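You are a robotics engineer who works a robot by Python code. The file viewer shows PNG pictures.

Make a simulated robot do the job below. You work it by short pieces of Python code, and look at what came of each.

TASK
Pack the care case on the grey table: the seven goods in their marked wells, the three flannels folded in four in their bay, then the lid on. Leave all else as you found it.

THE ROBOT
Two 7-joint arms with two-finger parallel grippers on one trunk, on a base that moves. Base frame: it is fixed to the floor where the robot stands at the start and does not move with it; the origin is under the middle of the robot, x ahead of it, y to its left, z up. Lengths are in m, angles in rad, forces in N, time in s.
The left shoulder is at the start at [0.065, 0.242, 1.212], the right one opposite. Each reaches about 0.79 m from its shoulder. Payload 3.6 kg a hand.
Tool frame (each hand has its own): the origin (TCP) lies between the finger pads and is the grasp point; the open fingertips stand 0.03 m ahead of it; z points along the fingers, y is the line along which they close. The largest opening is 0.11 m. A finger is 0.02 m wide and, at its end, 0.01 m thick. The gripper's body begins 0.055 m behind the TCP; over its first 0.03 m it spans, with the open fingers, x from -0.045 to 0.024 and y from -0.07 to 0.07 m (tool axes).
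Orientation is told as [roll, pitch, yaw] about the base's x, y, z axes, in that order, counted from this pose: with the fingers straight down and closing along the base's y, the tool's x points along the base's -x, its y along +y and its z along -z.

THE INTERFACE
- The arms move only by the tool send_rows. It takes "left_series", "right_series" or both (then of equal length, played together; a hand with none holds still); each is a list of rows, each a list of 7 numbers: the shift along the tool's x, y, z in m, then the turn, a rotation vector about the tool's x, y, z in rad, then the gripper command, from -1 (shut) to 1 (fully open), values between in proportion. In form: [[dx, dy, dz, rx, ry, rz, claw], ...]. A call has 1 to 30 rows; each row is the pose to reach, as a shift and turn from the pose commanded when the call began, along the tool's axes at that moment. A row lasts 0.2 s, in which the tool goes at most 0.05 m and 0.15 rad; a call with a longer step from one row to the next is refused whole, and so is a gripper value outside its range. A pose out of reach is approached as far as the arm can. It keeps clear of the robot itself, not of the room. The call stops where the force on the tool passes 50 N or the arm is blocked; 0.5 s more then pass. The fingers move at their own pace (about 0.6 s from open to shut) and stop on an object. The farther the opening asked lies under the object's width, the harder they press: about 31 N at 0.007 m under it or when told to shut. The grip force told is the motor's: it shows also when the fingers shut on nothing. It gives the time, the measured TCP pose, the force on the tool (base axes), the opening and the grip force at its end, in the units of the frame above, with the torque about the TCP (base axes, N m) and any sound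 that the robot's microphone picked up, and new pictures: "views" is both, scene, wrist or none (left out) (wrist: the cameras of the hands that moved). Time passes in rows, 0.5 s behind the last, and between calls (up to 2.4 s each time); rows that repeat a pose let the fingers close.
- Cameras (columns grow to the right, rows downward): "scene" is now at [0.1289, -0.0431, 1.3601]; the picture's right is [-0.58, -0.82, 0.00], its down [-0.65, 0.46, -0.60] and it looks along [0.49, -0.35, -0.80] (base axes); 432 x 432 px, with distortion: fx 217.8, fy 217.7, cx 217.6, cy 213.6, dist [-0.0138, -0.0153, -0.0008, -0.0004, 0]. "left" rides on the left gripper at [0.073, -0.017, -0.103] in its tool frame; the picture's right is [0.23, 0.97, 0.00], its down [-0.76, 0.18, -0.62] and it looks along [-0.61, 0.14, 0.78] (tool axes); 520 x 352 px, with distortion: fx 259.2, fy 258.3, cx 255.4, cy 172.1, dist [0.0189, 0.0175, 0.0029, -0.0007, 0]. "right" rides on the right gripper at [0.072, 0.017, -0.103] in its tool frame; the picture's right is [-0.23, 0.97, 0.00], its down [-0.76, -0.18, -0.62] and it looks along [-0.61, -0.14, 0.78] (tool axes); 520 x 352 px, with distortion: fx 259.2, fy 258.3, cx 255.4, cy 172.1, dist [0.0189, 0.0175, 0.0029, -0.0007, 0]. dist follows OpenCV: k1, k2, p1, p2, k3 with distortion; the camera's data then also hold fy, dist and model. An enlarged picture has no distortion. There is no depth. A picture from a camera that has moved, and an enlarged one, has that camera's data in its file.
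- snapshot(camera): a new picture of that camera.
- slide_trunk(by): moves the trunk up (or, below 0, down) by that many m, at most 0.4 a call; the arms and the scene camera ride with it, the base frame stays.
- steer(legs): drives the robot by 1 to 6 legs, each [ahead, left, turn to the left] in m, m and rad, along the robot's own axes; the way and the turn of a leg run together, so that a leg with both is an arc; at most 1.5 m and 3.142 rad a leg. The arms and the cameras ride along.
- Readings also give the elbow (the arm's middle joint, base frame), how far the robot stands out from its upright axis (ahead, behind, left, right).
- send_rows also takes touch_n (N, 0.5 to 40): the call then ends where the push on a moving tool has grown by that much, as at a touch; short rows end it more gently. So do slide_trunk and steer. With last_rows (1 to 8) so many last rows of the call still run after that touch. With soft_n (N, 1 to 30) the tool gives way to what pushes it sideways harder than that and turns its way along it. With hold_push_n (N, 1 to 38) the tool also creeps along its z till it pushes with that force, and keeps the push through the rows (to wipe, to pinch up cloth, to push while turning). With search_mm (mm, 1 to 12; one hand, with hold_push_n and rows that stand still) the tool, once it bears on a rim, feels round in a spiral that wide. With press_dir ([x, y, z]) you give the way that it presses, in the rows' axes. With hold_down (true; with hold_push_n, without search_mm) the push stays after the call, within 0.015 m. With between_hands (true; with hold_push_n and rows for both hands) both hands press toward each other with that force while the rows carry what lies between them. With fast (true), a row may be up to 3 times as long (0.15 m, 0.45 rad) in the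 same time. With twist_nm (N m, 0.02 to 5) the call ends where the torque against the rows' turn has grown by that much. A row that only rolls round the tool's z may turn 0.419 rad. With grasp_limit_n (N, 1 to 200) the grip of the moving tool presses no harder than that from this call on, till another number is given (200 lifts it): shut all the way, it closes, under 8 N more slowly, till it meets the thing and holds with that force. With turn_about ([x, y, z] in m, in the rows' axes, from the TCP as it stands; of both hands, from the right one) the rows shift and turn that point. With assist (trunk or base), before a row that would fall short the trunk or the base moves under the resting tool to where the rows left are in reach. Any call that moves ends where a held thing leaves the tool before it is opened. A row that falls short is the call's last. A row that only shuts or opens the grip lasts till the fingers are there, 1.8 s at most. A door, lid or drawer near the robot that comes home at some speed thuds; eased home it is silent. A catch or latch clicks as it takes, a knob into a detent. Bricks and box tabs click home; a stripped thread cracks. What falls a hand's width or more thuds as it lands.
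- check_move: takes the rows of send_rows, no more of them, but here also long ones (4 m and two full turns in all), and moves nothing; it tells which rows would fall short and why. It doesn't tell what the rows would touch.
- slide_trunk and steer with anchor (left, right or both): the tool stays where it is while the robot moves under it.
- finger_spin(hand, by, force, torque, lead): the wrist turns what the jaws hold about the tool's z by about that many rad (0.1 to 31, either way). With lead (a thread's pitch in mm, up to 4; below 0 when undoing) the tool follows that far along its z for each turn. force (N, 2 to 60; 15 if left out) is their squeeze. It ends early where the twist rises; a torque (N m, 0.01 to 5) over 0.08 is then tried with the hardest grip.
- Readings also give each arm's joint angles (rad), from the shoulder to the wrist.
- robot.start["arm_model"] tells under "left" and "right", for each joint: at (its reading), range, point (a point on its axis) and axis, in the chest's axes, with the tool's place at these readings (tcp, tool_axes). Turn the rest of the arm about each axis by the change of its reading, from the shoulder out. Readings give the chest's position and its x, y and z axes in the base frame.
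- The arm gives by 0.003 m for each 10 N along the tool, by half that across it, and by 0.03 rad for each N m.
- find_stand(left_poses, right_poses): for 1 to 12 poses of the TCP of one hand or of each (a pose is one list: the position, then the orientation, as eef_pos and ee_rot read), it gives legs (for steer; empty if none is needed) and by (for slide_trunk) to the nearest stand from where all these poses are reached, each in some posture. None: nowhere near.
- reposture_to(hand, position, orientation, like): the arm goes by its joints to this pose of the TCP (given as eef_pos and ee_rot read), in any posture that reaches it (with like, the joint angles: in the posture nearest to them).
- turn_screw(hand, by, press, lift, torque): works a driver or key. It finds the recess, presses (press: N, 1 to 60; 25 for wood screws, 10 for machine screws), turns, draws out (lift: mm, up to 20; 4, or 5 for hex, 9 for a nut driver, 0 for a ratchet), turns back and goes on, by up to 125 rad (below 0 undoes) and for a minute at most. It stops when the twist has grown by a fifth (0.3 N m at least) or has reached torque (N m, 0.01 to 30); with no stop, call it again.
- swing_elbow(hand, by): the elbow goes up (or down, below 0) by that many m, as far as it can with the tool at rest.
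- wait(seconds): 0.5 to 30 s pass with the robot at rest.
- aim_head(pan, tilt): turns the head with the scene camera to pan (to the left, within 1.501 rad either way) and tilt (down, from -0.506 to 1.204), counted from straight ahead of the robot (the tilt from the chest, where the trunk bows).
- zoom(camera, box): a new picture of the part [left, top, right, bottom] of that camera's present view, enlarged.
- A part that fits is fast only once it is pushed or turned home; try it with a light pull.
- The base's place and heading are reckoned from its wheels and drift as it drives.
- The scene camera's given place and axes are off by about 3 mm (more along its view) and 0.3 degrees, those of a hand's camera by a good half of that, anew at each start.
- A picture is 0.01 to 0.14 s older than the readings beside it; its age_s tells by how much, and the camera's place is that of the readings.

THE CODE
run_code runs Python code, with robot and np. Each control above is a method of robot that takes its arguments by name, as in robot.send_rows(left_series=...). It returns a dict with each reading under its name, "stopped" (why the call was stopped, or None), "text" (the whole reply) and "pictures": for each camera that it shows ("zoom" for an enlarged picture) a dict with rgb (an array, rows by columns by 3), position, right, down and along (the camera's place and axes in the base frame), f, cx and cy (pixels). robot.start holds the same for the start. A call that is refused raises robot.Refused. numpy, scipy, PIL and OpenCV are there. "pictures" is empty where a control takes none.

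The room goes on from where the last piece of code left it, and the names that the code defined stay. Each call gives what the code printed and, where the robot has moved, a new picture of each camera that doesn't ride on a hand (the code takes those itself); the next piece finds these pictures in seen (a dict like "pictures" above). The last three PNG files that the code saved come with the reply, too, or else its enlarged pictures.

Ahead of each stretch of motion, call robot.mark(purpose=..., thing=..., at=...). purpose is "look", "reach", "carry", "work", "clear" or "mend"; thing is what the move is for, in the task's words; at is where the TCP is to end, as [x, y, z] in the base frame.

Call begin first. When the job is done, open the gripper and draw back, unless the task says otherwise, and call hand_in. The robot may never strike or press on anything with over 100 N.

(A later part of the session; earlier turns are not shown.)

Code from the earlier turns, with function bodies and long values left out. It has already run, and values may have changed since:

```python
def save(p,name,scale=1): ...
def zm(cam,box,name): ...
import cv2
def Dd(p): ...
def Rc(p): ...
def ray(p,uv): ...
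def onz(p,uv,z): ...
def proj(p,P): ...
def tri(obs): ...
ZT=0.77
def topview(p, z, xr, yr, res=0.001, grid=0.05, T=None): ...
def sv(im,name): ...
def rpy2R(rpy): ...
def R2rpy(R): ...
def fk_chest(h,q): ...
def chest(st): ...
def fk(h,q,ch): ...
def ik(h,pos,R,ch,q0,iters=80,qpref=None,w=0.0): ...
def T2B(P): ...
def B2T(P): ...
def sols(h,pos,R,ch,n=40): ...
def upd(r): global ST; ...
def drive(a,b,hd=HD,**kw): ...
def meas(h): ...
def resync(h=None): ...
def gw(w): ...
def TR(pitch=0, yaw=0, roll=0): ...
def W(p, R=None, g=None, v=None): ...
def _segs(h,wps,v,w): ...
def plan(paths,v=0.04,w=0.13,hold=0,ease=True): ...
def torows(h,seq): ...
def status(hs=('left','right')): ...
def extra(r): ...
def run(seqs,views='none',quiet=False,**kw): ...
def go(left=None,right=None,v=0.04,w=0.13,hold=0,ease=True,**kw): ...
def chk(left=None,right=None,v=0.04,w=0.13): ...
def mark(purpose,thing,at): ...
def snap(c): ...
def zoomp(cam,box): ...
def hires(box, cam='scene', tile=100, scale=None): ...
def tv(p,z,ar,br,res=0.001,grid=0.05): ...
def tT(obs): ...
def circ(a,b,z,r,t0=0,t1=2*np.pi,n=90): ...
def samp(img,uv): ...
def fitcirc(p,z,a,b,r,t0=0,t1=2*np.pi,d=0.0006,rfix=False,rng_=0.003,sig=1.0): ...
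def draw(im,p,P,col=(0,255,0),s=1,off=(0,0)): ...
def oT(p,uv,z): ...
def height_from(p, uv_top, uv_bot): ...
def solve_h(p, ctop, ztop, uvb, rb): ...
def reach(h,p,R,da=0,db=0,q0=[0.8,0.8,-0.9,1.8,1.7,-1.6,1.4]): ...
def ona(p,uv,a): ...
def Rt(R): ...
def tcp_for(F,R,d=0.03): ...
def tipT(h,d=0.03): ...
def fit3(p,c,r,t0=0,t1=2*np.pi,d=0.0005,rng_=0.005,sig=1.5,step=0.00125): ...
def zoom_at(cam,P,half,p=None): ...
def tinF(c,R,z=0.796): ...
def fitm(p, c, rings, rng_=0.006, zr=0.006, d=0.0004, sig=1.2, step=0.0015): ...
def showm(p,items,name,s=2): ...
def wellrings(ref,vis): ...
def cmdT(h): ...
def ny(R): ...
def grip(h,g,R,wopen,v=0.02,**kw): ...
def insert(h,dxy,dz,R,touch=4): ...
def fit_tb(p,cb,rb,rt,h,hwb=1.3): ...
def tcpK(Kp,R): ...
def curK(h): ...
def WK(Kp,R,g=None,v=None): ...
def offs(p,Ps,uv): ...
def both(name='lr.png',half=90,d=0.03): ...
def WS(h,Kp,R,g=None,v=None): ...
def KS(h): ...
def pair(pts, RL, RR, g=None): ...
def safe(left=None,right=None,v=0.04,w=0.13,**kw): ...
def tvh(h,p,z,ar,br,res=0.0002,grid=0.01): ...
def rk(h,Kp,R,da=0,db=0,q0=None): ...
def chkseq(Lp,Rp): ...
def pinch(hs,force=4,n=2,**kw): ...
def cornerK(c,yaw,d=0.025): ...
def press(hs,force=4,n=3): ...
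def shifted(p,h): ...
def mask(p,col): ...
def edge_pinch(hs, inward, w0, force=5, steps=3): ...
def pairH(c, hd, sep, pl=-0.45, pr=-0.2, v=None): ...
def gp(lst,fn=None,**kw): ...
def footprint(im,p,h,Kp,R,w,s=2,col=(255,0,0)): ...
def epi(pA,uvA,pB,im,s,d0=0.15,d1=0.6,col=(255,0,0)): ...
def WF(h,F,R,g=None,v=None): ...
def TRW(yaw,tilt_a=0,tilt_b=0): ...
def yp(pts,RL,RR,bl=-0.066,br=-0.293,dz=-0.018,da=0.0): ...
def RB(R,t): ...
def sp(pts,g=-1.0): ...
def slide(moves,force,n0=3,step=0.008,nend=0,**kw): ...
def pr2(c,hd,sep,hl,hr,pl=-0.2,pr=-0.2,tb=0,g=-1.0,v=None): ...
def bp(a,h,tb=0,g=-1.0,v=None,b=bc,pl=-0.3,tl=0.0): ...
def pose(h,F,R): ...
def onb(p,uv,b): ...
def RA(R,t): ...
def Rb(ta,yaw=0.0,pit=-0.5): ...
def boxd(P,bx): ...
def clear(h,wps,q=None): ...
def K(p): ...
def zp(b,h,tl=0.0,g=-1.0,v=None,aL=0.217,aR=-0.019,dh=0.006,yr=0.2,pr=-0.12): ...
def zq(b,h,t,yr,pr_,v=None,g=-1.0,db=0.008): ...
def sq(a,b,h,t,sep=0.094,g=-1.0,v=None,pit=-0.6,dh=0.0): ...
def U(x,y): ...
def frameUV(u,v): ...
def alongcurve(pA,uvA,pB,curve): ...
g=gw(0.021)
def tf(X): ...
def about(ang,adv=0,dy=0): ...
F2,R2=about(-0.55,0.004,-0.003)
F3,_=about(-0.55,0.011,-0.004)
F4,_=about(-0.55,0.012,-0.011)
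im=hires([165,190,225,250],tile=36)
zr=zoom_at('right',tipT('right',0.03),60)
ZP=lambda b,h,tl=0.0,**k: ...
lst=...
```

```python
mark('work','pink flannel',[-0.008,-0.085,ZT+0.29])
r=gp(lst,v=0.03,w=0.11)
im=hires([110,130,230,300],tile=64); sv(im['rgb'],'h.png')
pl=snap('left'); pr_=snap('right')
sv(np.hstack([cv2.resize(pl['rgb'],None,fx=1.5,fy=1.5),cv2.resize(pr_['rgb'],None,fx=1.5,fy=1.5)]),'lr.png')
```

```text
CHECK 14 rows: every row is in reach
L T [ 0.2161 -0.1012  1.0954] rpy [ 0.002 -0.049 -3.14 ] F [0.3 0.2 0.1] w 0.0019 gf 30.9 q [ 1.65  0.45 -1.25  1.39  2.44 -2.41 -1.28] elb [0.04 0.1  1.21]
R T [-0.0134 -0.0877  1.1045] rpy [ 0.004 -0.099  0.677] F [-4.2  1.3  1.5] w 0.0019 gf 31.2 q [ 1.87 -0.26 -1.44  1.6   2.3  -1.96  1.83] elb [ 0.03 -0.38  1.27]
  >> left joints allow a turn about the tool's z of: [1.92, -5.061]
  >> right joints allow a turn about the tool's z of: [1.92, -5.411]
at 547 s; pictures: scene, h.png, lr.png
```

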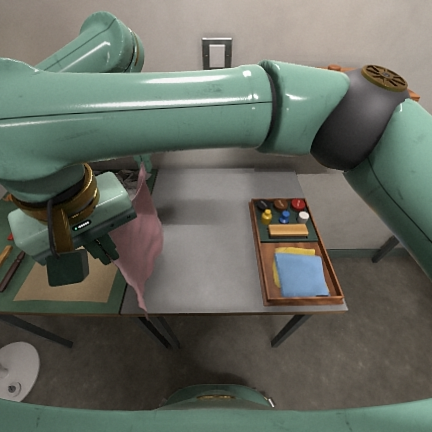

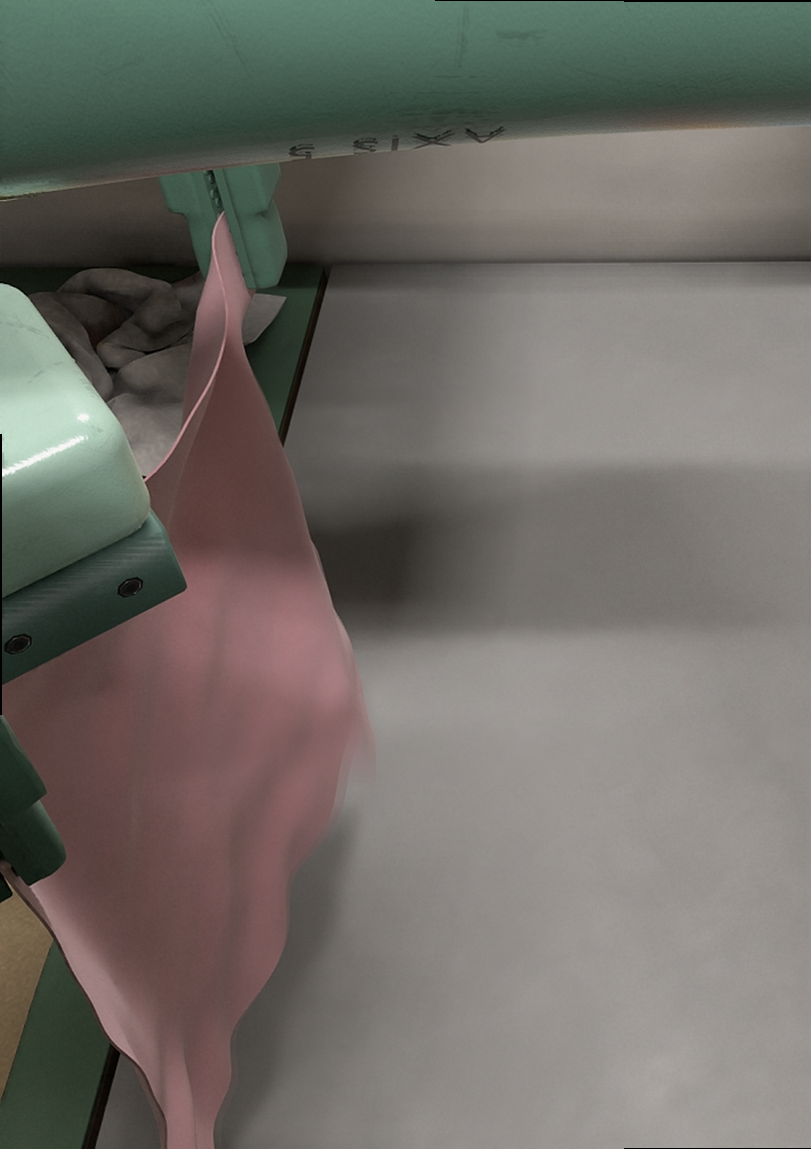

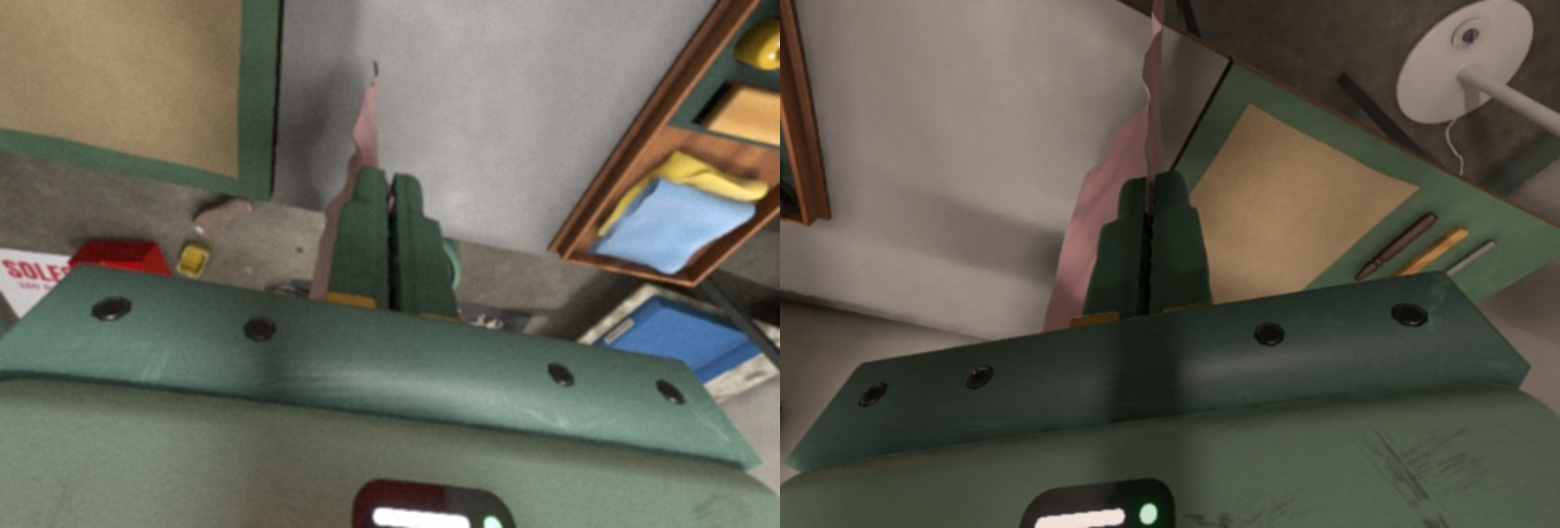

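```python
im=hires([105,150,185,325],tile=64); sv(im['rgb'],'h.png')
zl=zoomp('left',[190,20,310,140]); zs=shifted(zl,'left'); zr=zoomp('right',[150,0,330,130]); zrs=shifted(zr,'right')
sv(np.hstack([cv2.resize(zl['rgb'],None,fx=1.5,fy=1.5),cv2.resize(zr['rgb'],None,fx=1.5,fy=1.5)]),'lr.png')
```

```text
at 548 s; pictures: h.png, lr.png
```

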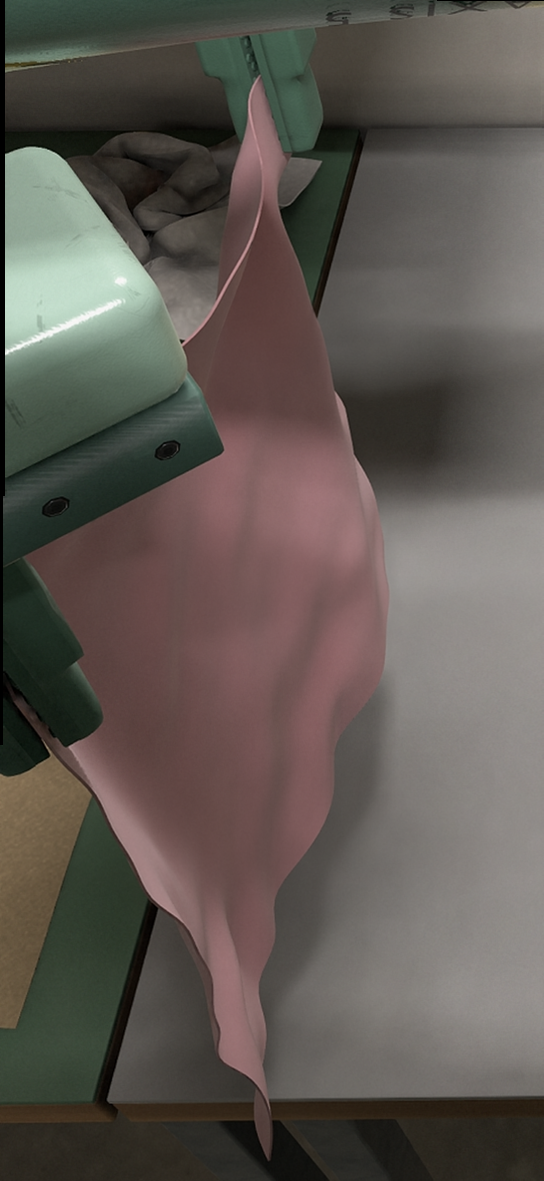

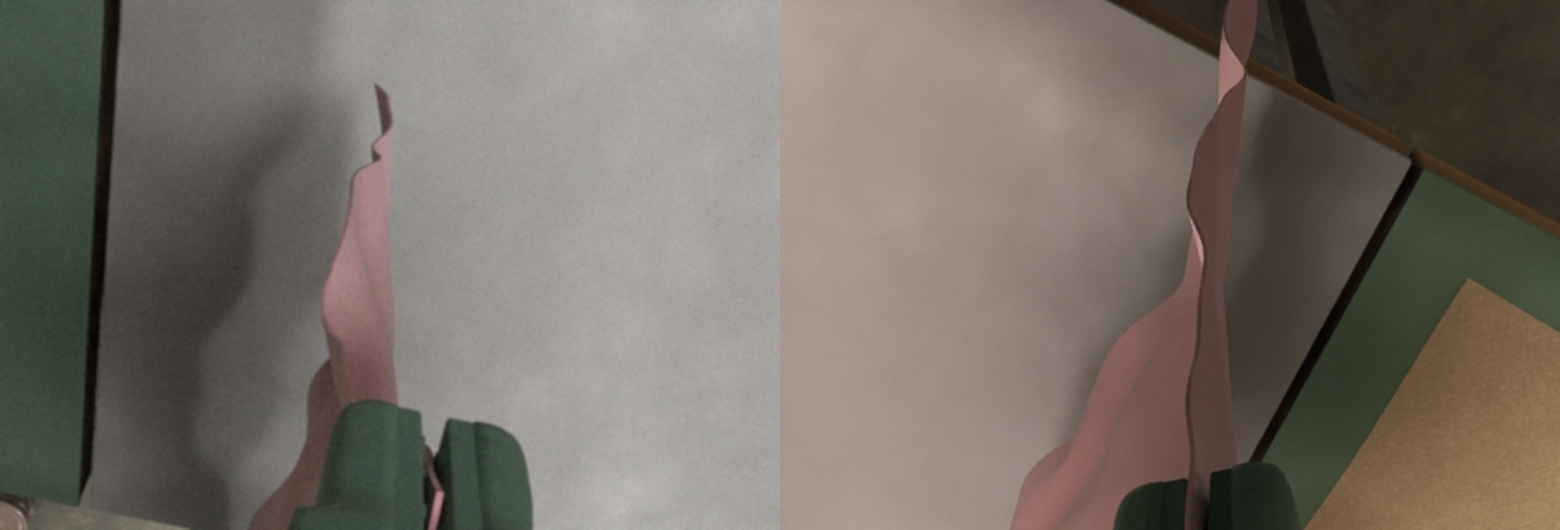

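```python
print(oT(im,(270,1162),ZT+0.05),oT(im,(340,397),ZT+0.05))
ZP=lambda b,h,tl=0.0,**k: zp(b,h,tl,**{**dict(yr=0.68,pr=-0.1,aR=-0.014,aL=0.219),**k})
lst=[ZP(-0.07,0.255),ZP(-0.09,0.232),ZP(-0.17,0.205),ZP(-0.23,0.163),ZP(-0.275,0.115)]
mark('work','pink flannel',[-0.014,-0.275,ZT+0.12])
r=gp(lst,v=0.025)
im=hires([140,200,270,335],tile=64); sv(im['rgb'],'h.png')
pl=snap('left'); pr_=snap('right')
sv(np.hstack([cv2.resize(pl['rgb'],None,fx=1.5,fy=1.5),cv2.resize(pr_['rgb'],None,fx=1.5,fy=1.5)]),'lr.png')
```

```text
[-0.0361 -0.0776  0.82  ] [ 0.3229 -0.0361  0.82  ]
CHECK 13 rows: every row is in reach
L T [ 0.214  -0.291   0.9252] rpy [ 0.002 -0.047  3.141] F [0.  0.1 0. ] w 0.0019 gf 31.2 q [ 1.35 -0.13 -1.24  0.87  1.78 -2.02 -1.53] elb [ 0.03 -0.07  1.11]
R T [-0.0193 -0.2775  0.9342] rpy [ 0.    -0.103  0.68 ] F [-4.   1.8  1.6] w 0.0019 gf 31.2 q [ 1.45  0.36 -1.68  2.24  1.76 -1.85  1.79] elb [ 0.03 -0.57  1.13]
  >> left joints allow a turn about the tool's z of: [1.396, -4.887]
  >> right joints allow a turn about the tool's z of: [1.222, -5.061]
at 551 s; pictures: scene, h.png, lr.png
```

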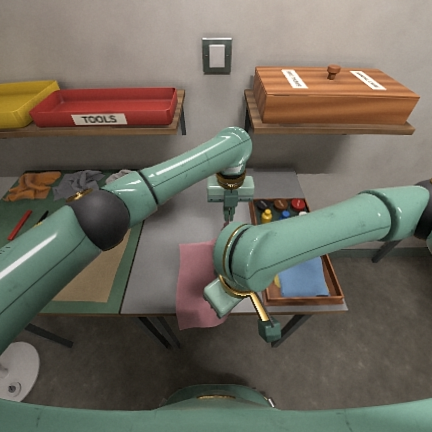

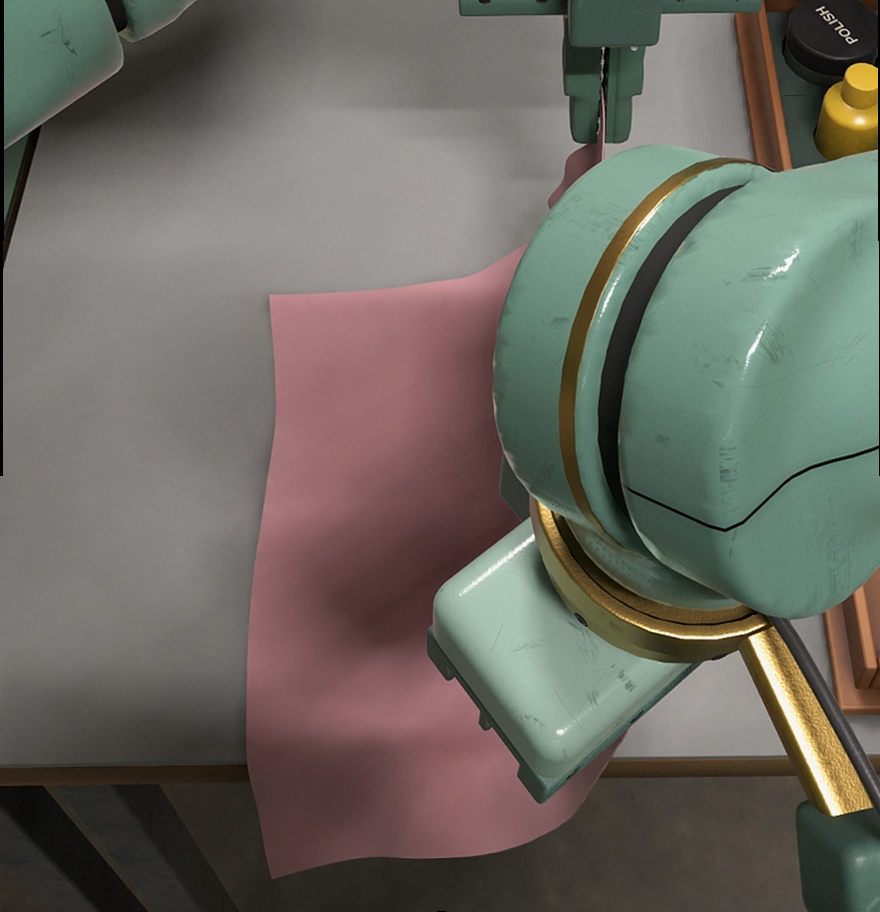

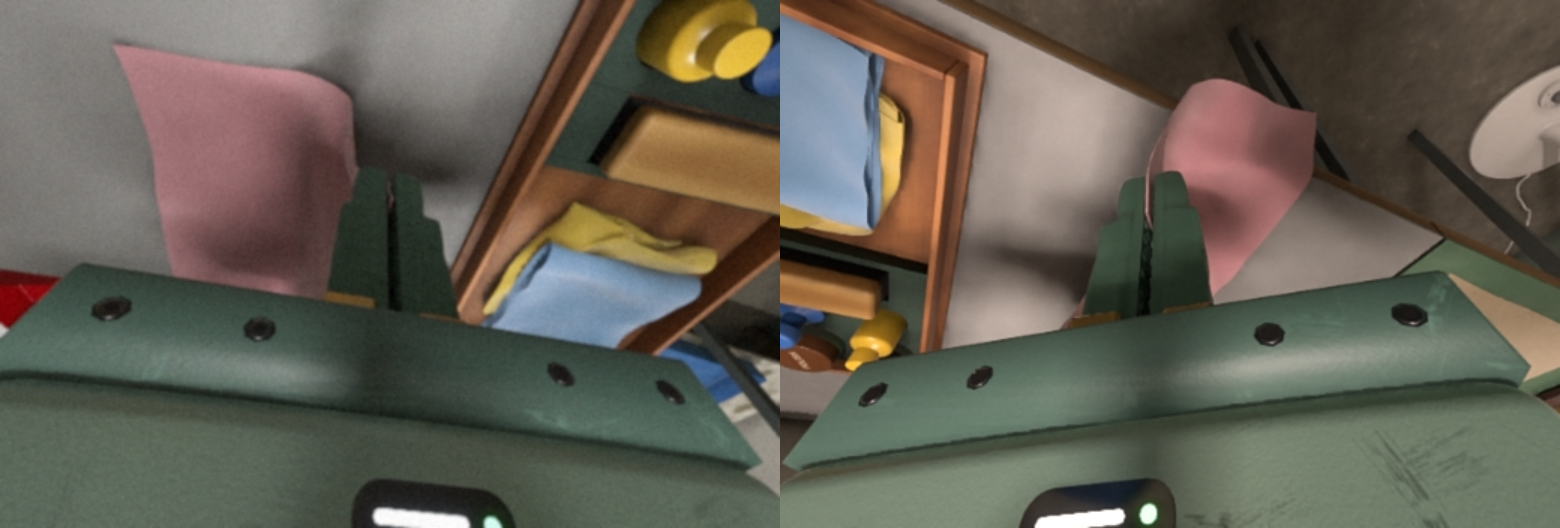

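```python
pls=shifted(pl,'left'); prs=shifted(pr_,'right')
for uv in [(270,295),(275,420),(248,700),(248,765),(400,286),(470,275)]: print(uv,oT(im,uv,ZT+0.002).round(4))
print('far',tT([(im,(270,295)),(pls,(114/1.5,45/1.5))]))
print('near',tT([(im,(272,878)),(prs,((1315-780)/1.5,113/1.5))]))
print('near by z',[oT(im,(272,878),ZT+z).round(4) for z in (0,-0.01)], oT(im,(450,857),ZT).round(4))
print('table edge',oT(im,(100,767),ZT).round(4),oT(im,(700,758),ZT).round(4))
```

```text
(270, 295) [ 0.2127 -0.1262  0.772 ]
(275, 420) [ 0.1456 -0.1357  0.772 ]
(248, 700) [ 0.0223 -0.138   0.772 ]
(248, 765) [-0.0021 -0.1408  0.772 ]
(400, 286) [ 0.2173 -0.1886  0.772 ]
(470, 275) [ 0.2234 -0.2225  0.772 ]
far (array([ 0.2118, -0.1257,  0.7742]), [0.001, 0.001])
near (array([-0.0307, -0.1469,  0.7247]), [0.0002, 0.0002])
near by z [array([-0.041 , -0.1539,  0.77  ]), array([-0.0387, -0.1524,  0.76  ])] [-0.0345 -0.2193  0.77  ]
table edge [-0.0017 -0.0834  0.77  ] [-0.0003 -0.3153  0.77  ]
at 551 s; pictures: none, as the robot has not moved
```

```python
def zq2(b,h,t,yr,pr_,aL,aR,db,v=None,g=-1.0):
    return (WF('left',[aL,b,ZT+h],RA(TR(-0.05,-np.pi),t),g,v),WF('right',[aR,b+db,ZT+h+0.001],RA(TR(pr_,yr),t),g,v))
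fin=(-0.157,0.008,-0.35,0.12,-0.2,0.207,-0.026,-0.010)
lst=[zq2(-0.243,0.10,0,0.62,-0.1,0.217,-0.016,-0.002),zq2(-0.20,0.066,-0.15,0.45,-0.13,0.213,-0.02,-0.006),zq2(-0.169,0.03,-0.3,0.25,-0.17,0.209,-0.024,-0.009),zq2(*fin,v=0.015)]
mark('work','pink flannel',[-0.026,-0.167,ZT+0.009])
r=gp(lst,v=0.025)
im=hires([140,200,270,335],tile=64); sv(im['rgb'],'h.png')
both()
```

```text
CHECK 9 rows: every row is in reach
L T [ 0.2026 -0.1627  0.8171] rpy [ 0.349 -0.047  3.125] F [ 0.6 -0.2  0.5] w 0.0019 gf 31.3 q [ 0.98  0.34 -1.04  1.22  1.65 -1.62 -1.99] elb [-0.02  0.07  1.02]
R T [-0.0352 -0.158   0.8201] rpy [-0.351 -0.145  0.185] F [-6.3  1.6  1.3] w 0.0019 gf 30.6 q [ 1.31 -0.33 -1.99  1.48  1.82 -2.01  2.45] elb [-0.   -0.36  1.09]
  >> left joints allow a turn about the tool's z of: [0.873, -5.061]
  >> right joints allow a turn about the tool's z of: [0.524, -5.585]
at 553 s; pictures: scene, h.png, lr.png
```

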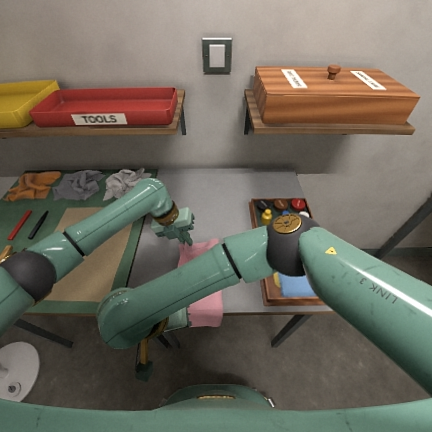

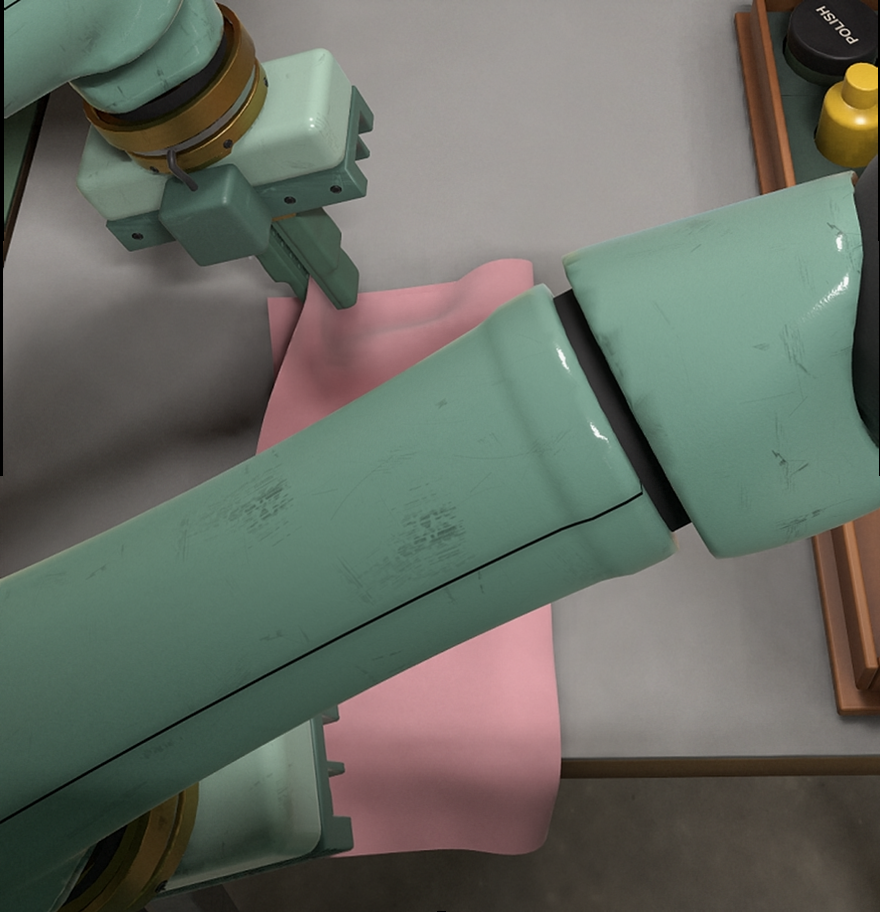

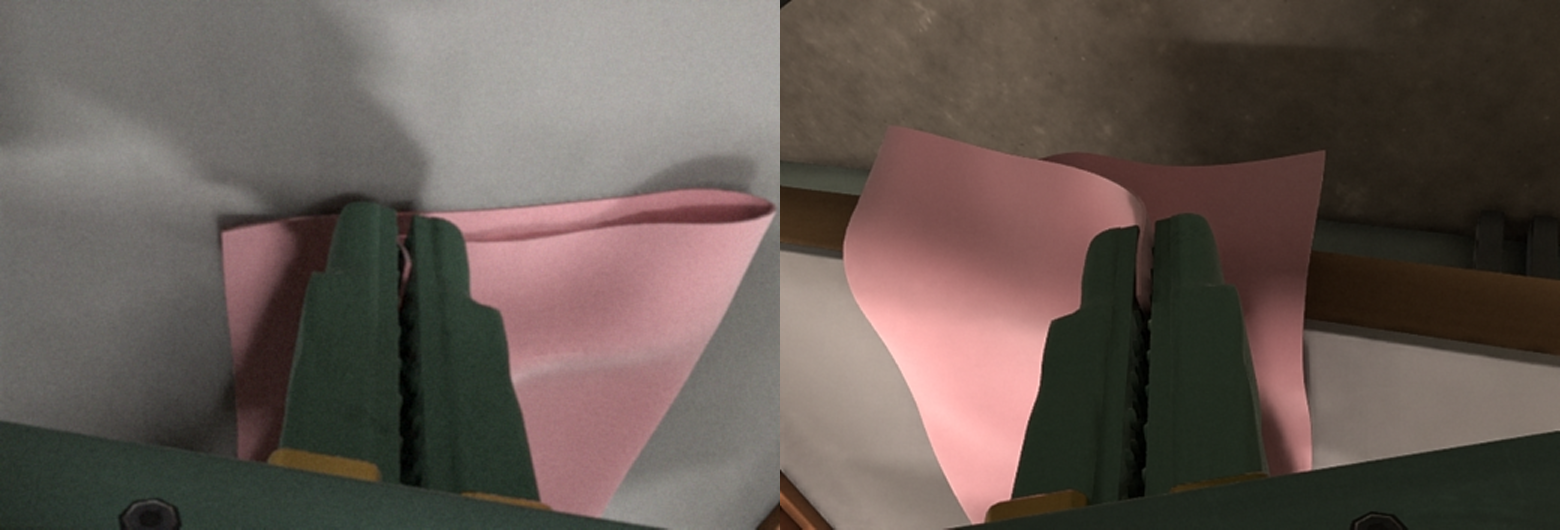

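```python
g=gw(0.028); g2=gw(0.058)
a=zq2(-0.157,0.011,-0.35,0.12,-0.2,0.207,-0.026,-0.010,g=g)
mark('clear','pink flannel',[-0.026,-0.167,ZT+0.012])
r=go(left=[a[0]],right=[a[1]],hold=1,quiet=True)
b_=zq2(-0.142,0.055,-0.3,0.2,-0.2,0.207,-0.026,-0.010,g=g,v=0.02)
Lw=[b_[0],WF('left',[0.13,-0.085,ZT+0.095],RB(TR(-0.35,-2.3),-0.15),g),WF('left',[0.03,-0.06,ZT+0.085],RB(TR(-0.6,-np.pi/2),-0.5),g2)]
Rw=[b_[1],WF('right',[-0.02,-0.23,ZT+0.085],RB(TR(-0.4,0.9),-0.1),g),WF('right',[-0.03,-0.32,ZT+0.075],RB(TR(-0.6,np.pi/2),-0.5),g2)]
mark('reach','pink flannel',[0.03,-0.06,ZT+0.085])
r=safe(left=Lw,right=Rw)
im=hires([150,220,250,340],tile=54); sv(im['rgb'],'h.png')
pl=snap('left'); pr_=snap('right')
sv(np.hstack([cv2.resize(pl['rgb'],None,fx=1.5,fy=1.5),cv2.resize(pr_['rgb'],None,fx=1.5,fy=1.5)]),'lr.png')
```

```text
>> left joints allow a turn about the tool's z of: [0.873, -5.061]
  >> right joints allow a turn about the tool's z of: [0.524, -5.585]
CHECK 17 rows: right hand would fall short: row 6, 7, 8, 9, 10, 11, 12, 13, 14, 15, 16, 17 (row 6: the arm would meet the robot's body; short by 0.005 m and 0.035 rad; another posture of the arm reaches the last pose; with assist the robot looks for a place from which the rows are in reach)
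Traceback (most recent call last):
  File "code271", line 9, in <module>
    r=safe(left=Lw,right=Rw)
  File "code53", line 4, in safe
    if 'fall short' in r['text']: raise RuntimeError('not in reach')
                                  ^^^^^^^^^^^^^^^^^^^^^^^^^^^^^^^^^^
RuntimeError: not in reach
at 554 s; pictures: scene
```

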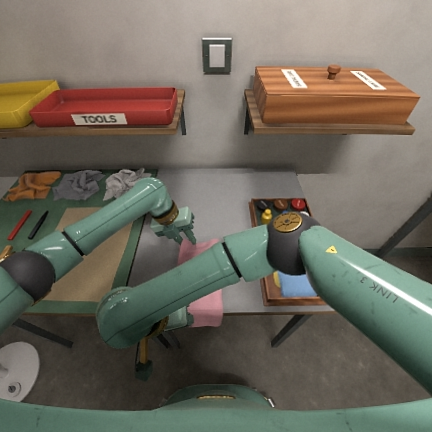

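```python
Rw=[WF('right',[-0.02,-0.154,ZT+0.056],RA(TR(-0.1,0.3),-0.28),g,0.02),WF('right',[0.005,-0.23,ZT+0.085],RB(TR(-0.35,1.05),-0.05),g),WF('right',[-0.03,-0.32,ZT+0.075],RB(TR(-0.6,np.pi/2),-0.5),g2)]
mark('reach','pink flannel',[0.03,-0.06,ZT+0.085])
r=safe(left=Lw,right=Rw)
im=hires([150,220,250,340],tile=54); sv(im['rgb'],'h.png')
pl=snap('left'); pr_=snap('right')
sv(np.hstack([cv2.resize(pl['rgb'],None,fx=1.5,fy=1.5),cv2.resize(pr_['rgb'],None,fx=1.5,fy=1.5)]),'lr.png')
```

```text
CHECK 17 rows: every row is in reach
L T [ 0.0119 -0.0592  0.8875] rpy [ 0.59  -0.518 -1.887] F [-0.  -0.4  0.2] w 0.0586 gf 0.1 q [ 0.26  1.24 -0.82  2.4   0.91 -0.76 -0.39] elb [-0.22  0.28  1.09]
R T [-0.0435 -0.3374  0.8797] rpy [-0.59  -0.517  1.893] F [-0.3  0.8  2.8] w 0.0589 gf 0.0 q [ 1.12  0.94 -1.95  2.51  0.31 -1.06  0.54] elb [-0.1  -0.73  1.09]
  >> left joints allow a turn about the tool's z of: [2.793, -3.84]
  >> right joints allow a turn about the tool's z of: [4.014, -4.189]
at 559 s; pictures: scene, h.png, lr.png
```

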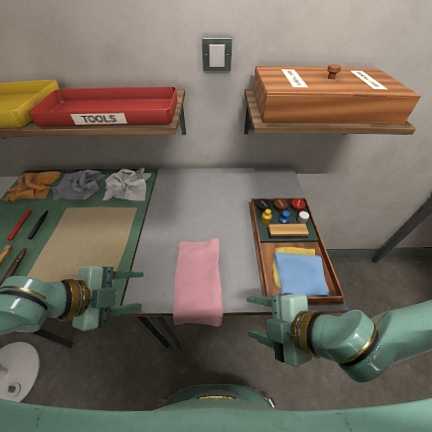

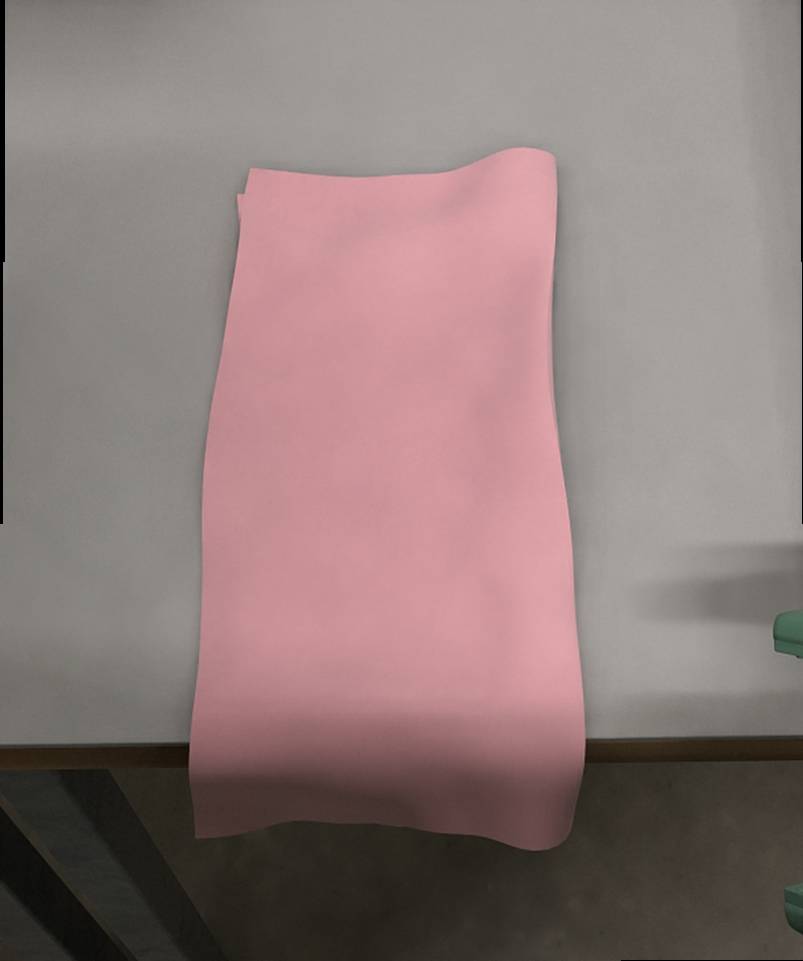

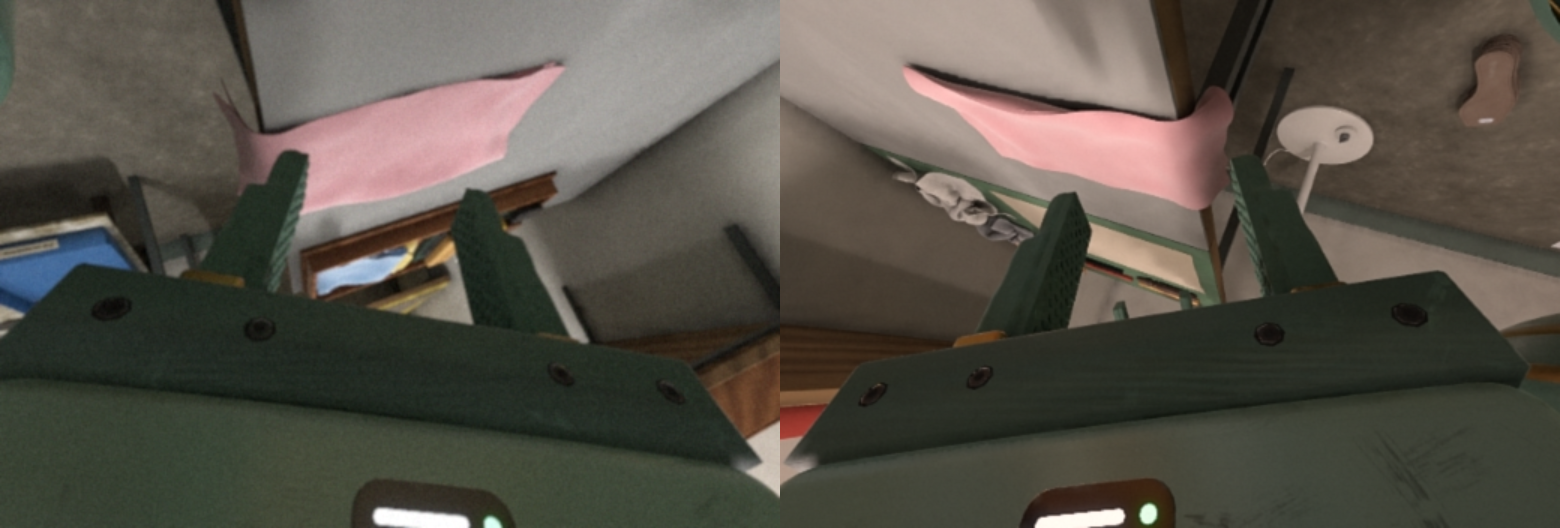

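```python
zl=zoomp('left',[110,35,230,135]); zs=shifted(zl,'left'); zr=zoomp('right',[220,40,340,150]); zrs=shifted(zr,'right')
IL=cv2.resize(zl['rgb'],None,fx=1.5,fy=1.5,interpolation=cv2.INTER_CUBIC); IR=cv2.resize(zr['rgb'],None,fx=1.5,fy=1.5,interpolation=cv2.INTER_CUBIC)
epi(im,(195,838),zs,IL,1.5,0.5,0.8); epi(im,(189,760),zs,IL,1.5,0.5,0.8,(0,255,0))
epi(im,(545,850),zrs,IR,1.5,0.5,0.8); epi(im,(586,745),zrs,IR,1.5,0.5,0.8,(0,255,0))
sv(np.hstack([IL,IR]),'lr.png')
for uv in [(237,194),(250,168),(555,160),(189,745),(586,738),(202,500),(572,540)]: print(uv,oT(im,uv,ZT+0.004).round(4))
for uv in [(195,838),(545,850)]: print(uv,[oT(im,uv,ZT+z).round(4) for z in (0,-0.015,-0.03)])
```

```text
(237, 194) [ 0.2092 -0.1258  0.774 ]
(250, 168) [ 0.2217 -0.1297  0.774 ]
(555, 160) [ 0.2246 -0.2546  0.774 ]
(189, 745) [-0.002  -0.1332  0.774 ]
(586, 738) [-0.001  -0.2617  0.774 ]
(202, 500) [ 0.0804 -0.1273  0.774 ]
(572, 540) [ 0.0648 -0.2585  0.774 ]
(195, 838) [array([-0.0287, -0.1379,  0.77  ]), array([-0.0249, -0.1351,  0.755 ]), array([-0.0211, -0.1324,  0.74  ])]
(545, 850) [array([-0.033 , -0.2481,  0.77  ]), array([-0.0293, -0.2482,  0.755 ]), array([-0.0257, -0.2482,  0.74  ])]
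at 559 s; pictures: lr.png
```

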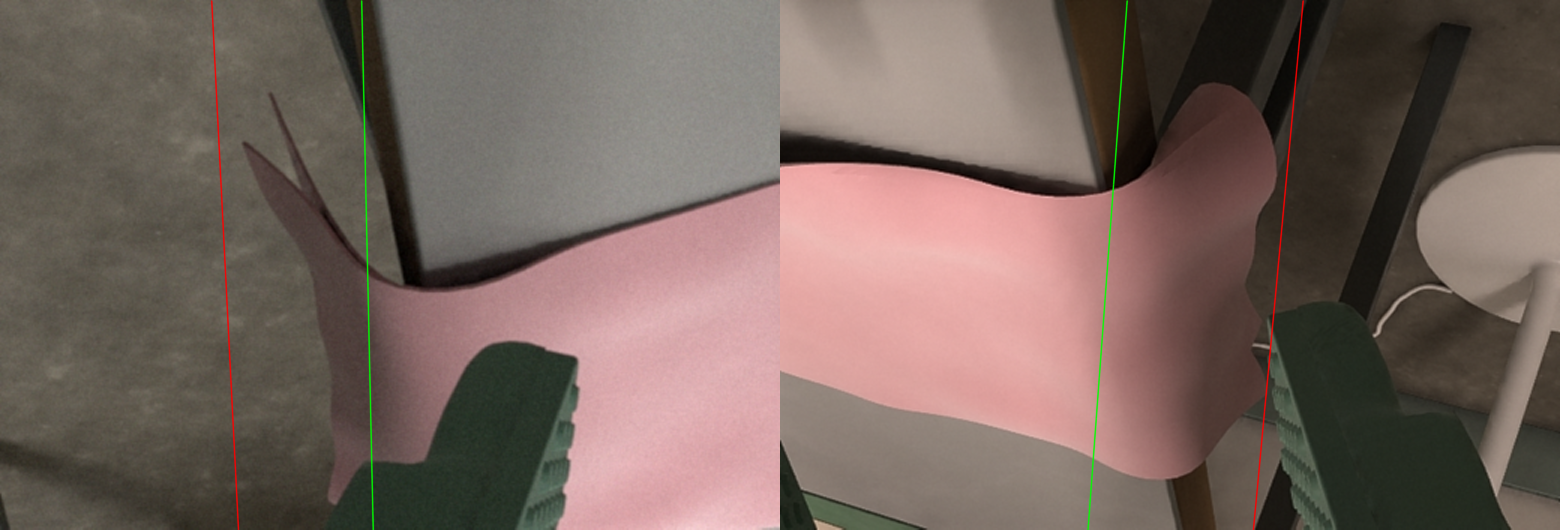

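```python
for nm,uv in [('toptip',(244,142)),('lowtip',(270,93)),('join',(335,228)),('edge',(420,272)),('cloth@edge',(420,290))]: print(nm,(onb(zs,(uv[0]/1.5,uv[1]/1.5),-0.133)-[0,0,ZT]).round(4))
for nm,uv in [('end low',(1212,83)),('end top',(1272,150)),('under',(1160,150)),('edge',(1098,186)),('cloth@edge',(1090,196))]: print(nm,(onb(zrs,((uv[0]-780)/1.5,uv[1]/1.5),-0.257)-[0,0,ZT]).round(4))
```

```text
toptip [-0.0164 -0.133  -0.0333]
lowtip [-0.0098 -0.133  -0.0419]
join [-0.0068 -0.133  -0.0139]
edge [ 0.004  -0.133  -0.0026]
cloth@edge [ 0.003  -0.133   0.0007]
end low [-0.0118 -0.257  -0.0246]
end top [-0.0274 -0.257  -0.0131]
under [-0.0072 -0.257  -0.0084]
edge [ 0.0015 -0.257   0.0016]
cloth@edge [ 0.0022 -0.257   0.004 ]
at 559 s; pictures: none, as the robot has not moved
```

```python
RLo=RB(TR(-0.6,-np.pi/2),-1.42); RRo=RB(TR(-0.6,np.pi/2),-1.42)
def so(h,a,b,z,w,v=None,g=None):
    return WF(h,[a+0.075*w+0.006,b,ZT+z+w/2],RLo if h=='left' else RRo,gw(w) if g is None else g,v)
Lw=[WF('left',[-0.025,-0.085,ZT+0.05],RB(TR(-0.6,-np.pi/2),-1.05),gw(0.07)),so('left',-0.04,-0.112,-0.05,0.075),so('left',-0.005,-0.141,-0.052,0.075,0.02)]
Rw=[WF('right',[-0.04,-0.295,ZT+0.05],RB(TR(-0.6,np.pi/2),-1.05),gw(0.065)),so('right',-0.04,-0.272,-0.036,0.065),so('right',-0.008,-0.247,-0.037,0.065,0.02)]
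Ls=[so('left',-0.009,-0.142,-0.038,0.065,0.012),so('left',-0.019,-0.143,-0.024,0.052,0.012),so('left',-0.026,-0.144,-0.011,0.036,0.012),so('left',-0.02,-0.147,-0.004,0.022,0.012)]
Rs=[so('right',-0.01,-0.247,-0.027,0.056,0.012),so('right',-0.016,-0.247,-0.017,0.048,0.012),so('right',-0.021,-0.246,-0.009,0.038,0.012),so('right',-0.018,-0.245,-0.005,0.03,0.012)]
r=chk(left=Lw+Ls,right=Rw+Rs)
```

```text
CHECK 14 rows: every row is in reach
at 559 s; pictures: scene
```

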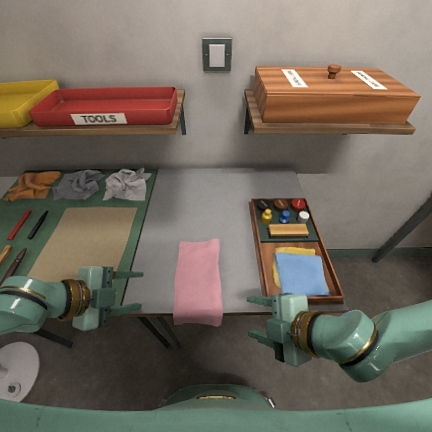

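```python
mark('reach','pink flannel',[0.006,-0.141,ZT-0.015])
r=safe(left=Lw,right=Rw,v=0.035)
both(half=110)
im=hires([150,280,250,345],tile=50); sv(im['rgb'],'h.png')
```

```text
CHECK 11 rows: every row is in reach
L T [-0.0237 -0.1403  0.7699] rpy [ 1.449 -0.084 -2.165] F [ 0.2 -0.3  0. ] w 0.0733 gf 0.0 q [-0.5   0.16 -0.24  1.77 -0.94  0.5  -0.91] elb [-0.42  0.04  0.94]
R T [-0.0235 -0.2648  0.7825] rpy [-1.447 -0.087  2.166] F [-0.5  1.   4. ] w 0.0646 gf 0.0 q [ 0.63  0.51 -1.97  1.76 -0.92 -1.37  0.91] elb [-0.14 -0.62  0.95]
  >> left joints allow a turn about the tool's z of: [2.269, -5.585]
  >> right joints allow a turn about the tool's z of: [2.269, -4.363]
at 561 s; pictures: scene, lr.png, h.png
```

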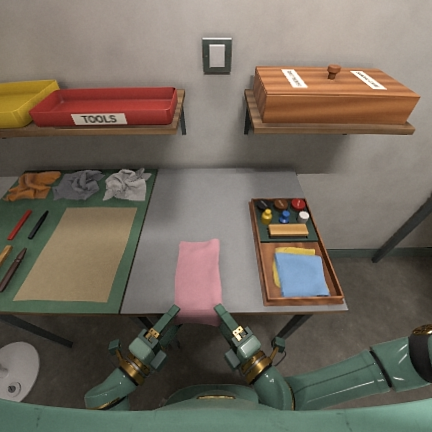

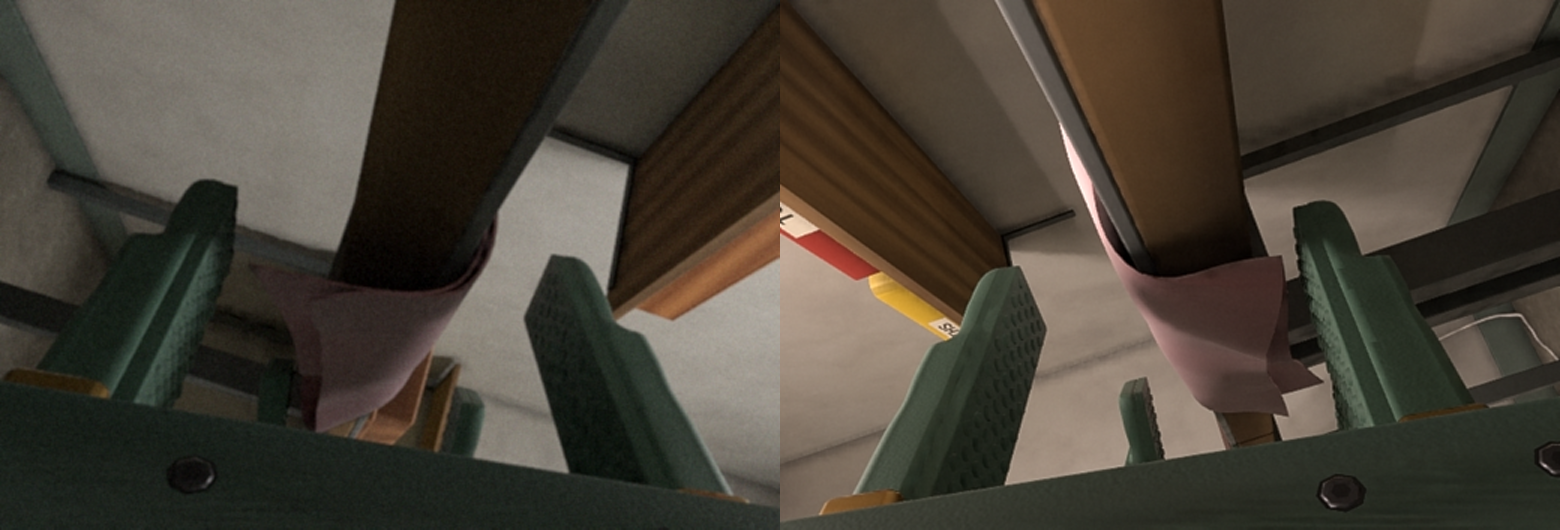

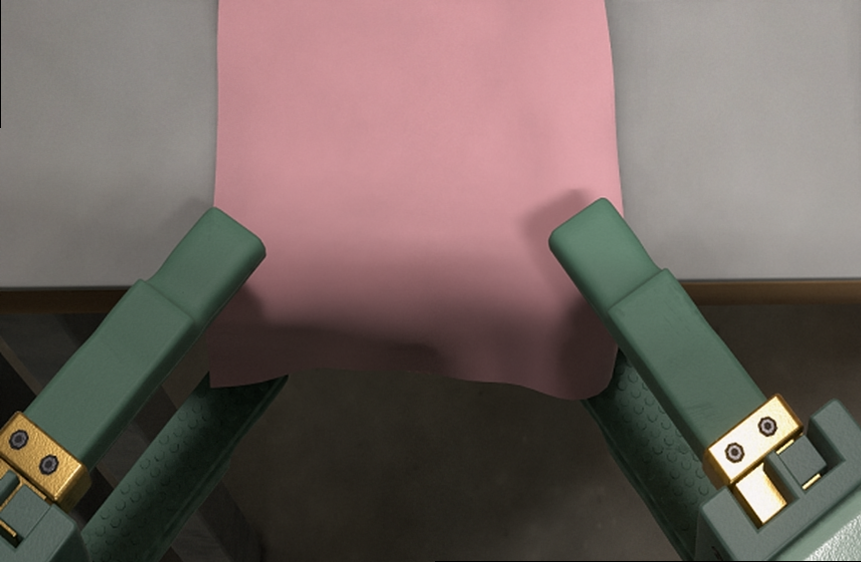

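```python
Rs[0]=so('right',-0.013,-0.247,-0.028,0.056,0.012)
mark('reach','pink flannel',[-0.012,-0.147,ZT+0.007])
r=safe(left=Ls,right=Rs)
both(half=100)
im=hires([150,280,250,345],tile=50); sv(im['rgb'],'h.png')
```

```text
CHECK 5 rows: every row is in reach
L T [-0.0437 -0.1465  0.7917] rpy [ 1.442 -0.085 -2.165] F [0.2 0.1 0.2] w 0.0224 gf 0.0 q [-0.58  0.18 -0.26  1.89 -0.94  0.44 -0.88] elb [-0.44  0.05  0.96]
R T [-0.0361 -0.2631  0.7971] rpy [-1.443 -0.088  2.165] F [-0.3  1.3  4. ] w 0.0298 gf 0.1 q [ 0.62  0.53 -1.97  1.83 -0.91 -1.39  0.85] elb [-0.14 -0.62  0.96]
  >> left joints allow a turn about the tool's z of: [2.269, -5.76]
  >> right joints allow a turn about the tool's z of: [2.269, -4.363]
at 563 s; pictures: scene, lr.png, h.png
```

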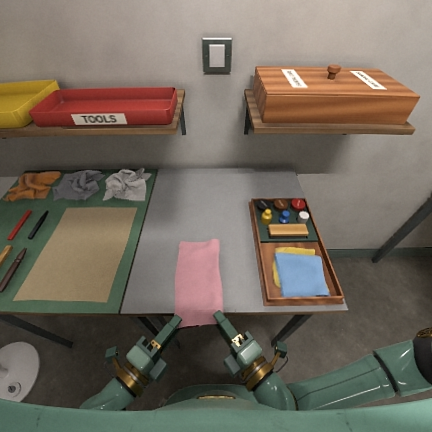

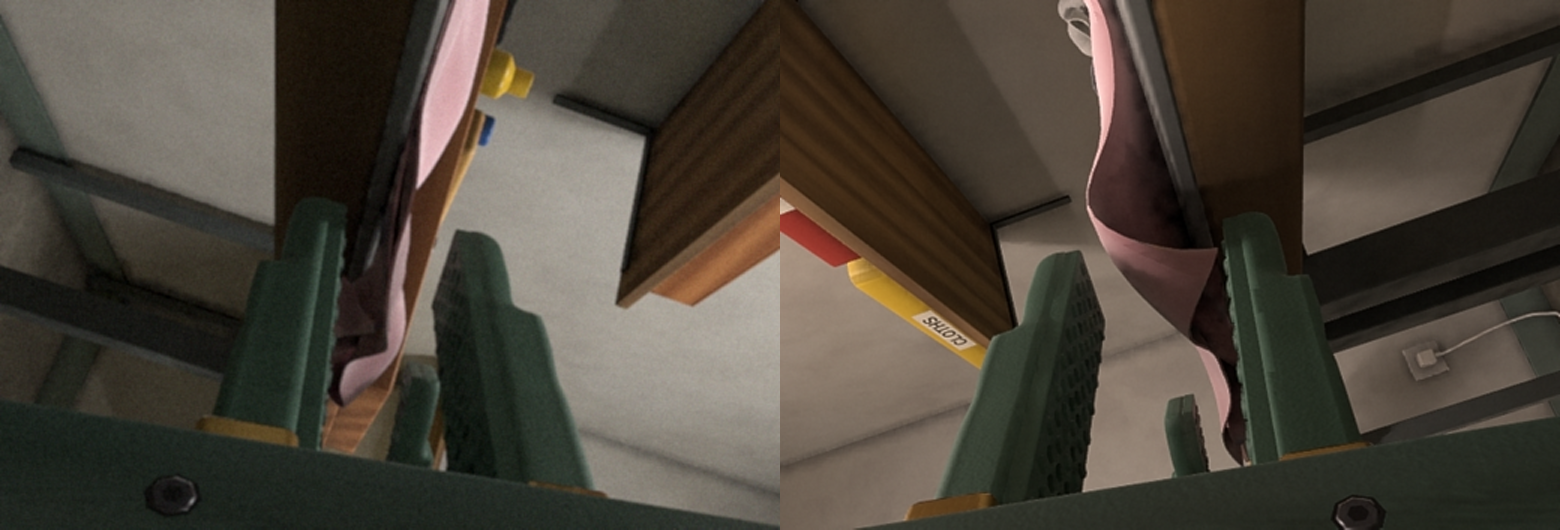

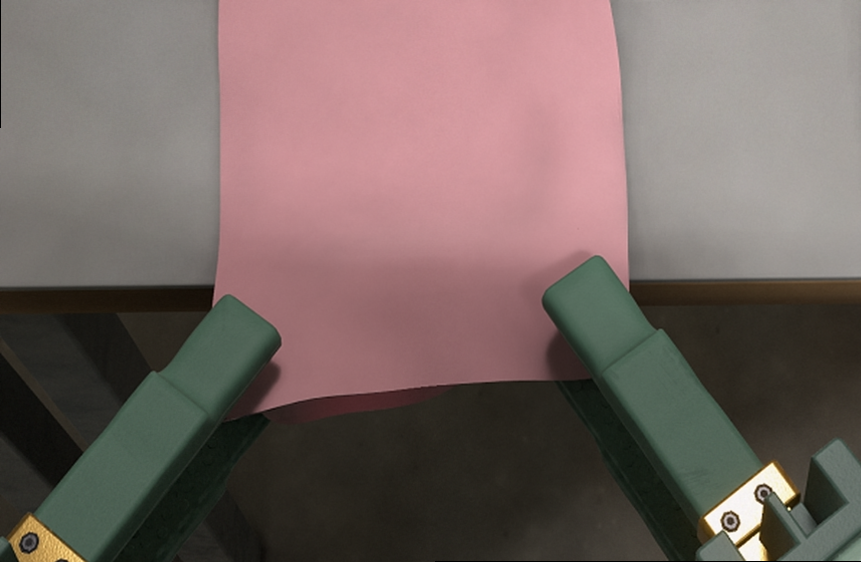

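```python
ims=[]
for h in ('left','right'):
    z=zoom_at(h,tipT(h,0.025),50); I=cv2.resize(z['rgb'],None,fx=1.5,fy=1.5,interpolation=cv2.INTER_CUBIC)
    ims.append(np.clip(255*(I/255.0)**0.7*1.15,0,255).astype(np.uint8))
sv(np.hstack(ims),'lr.png')
```

```text
at 563 s; pictures: lr.png
```

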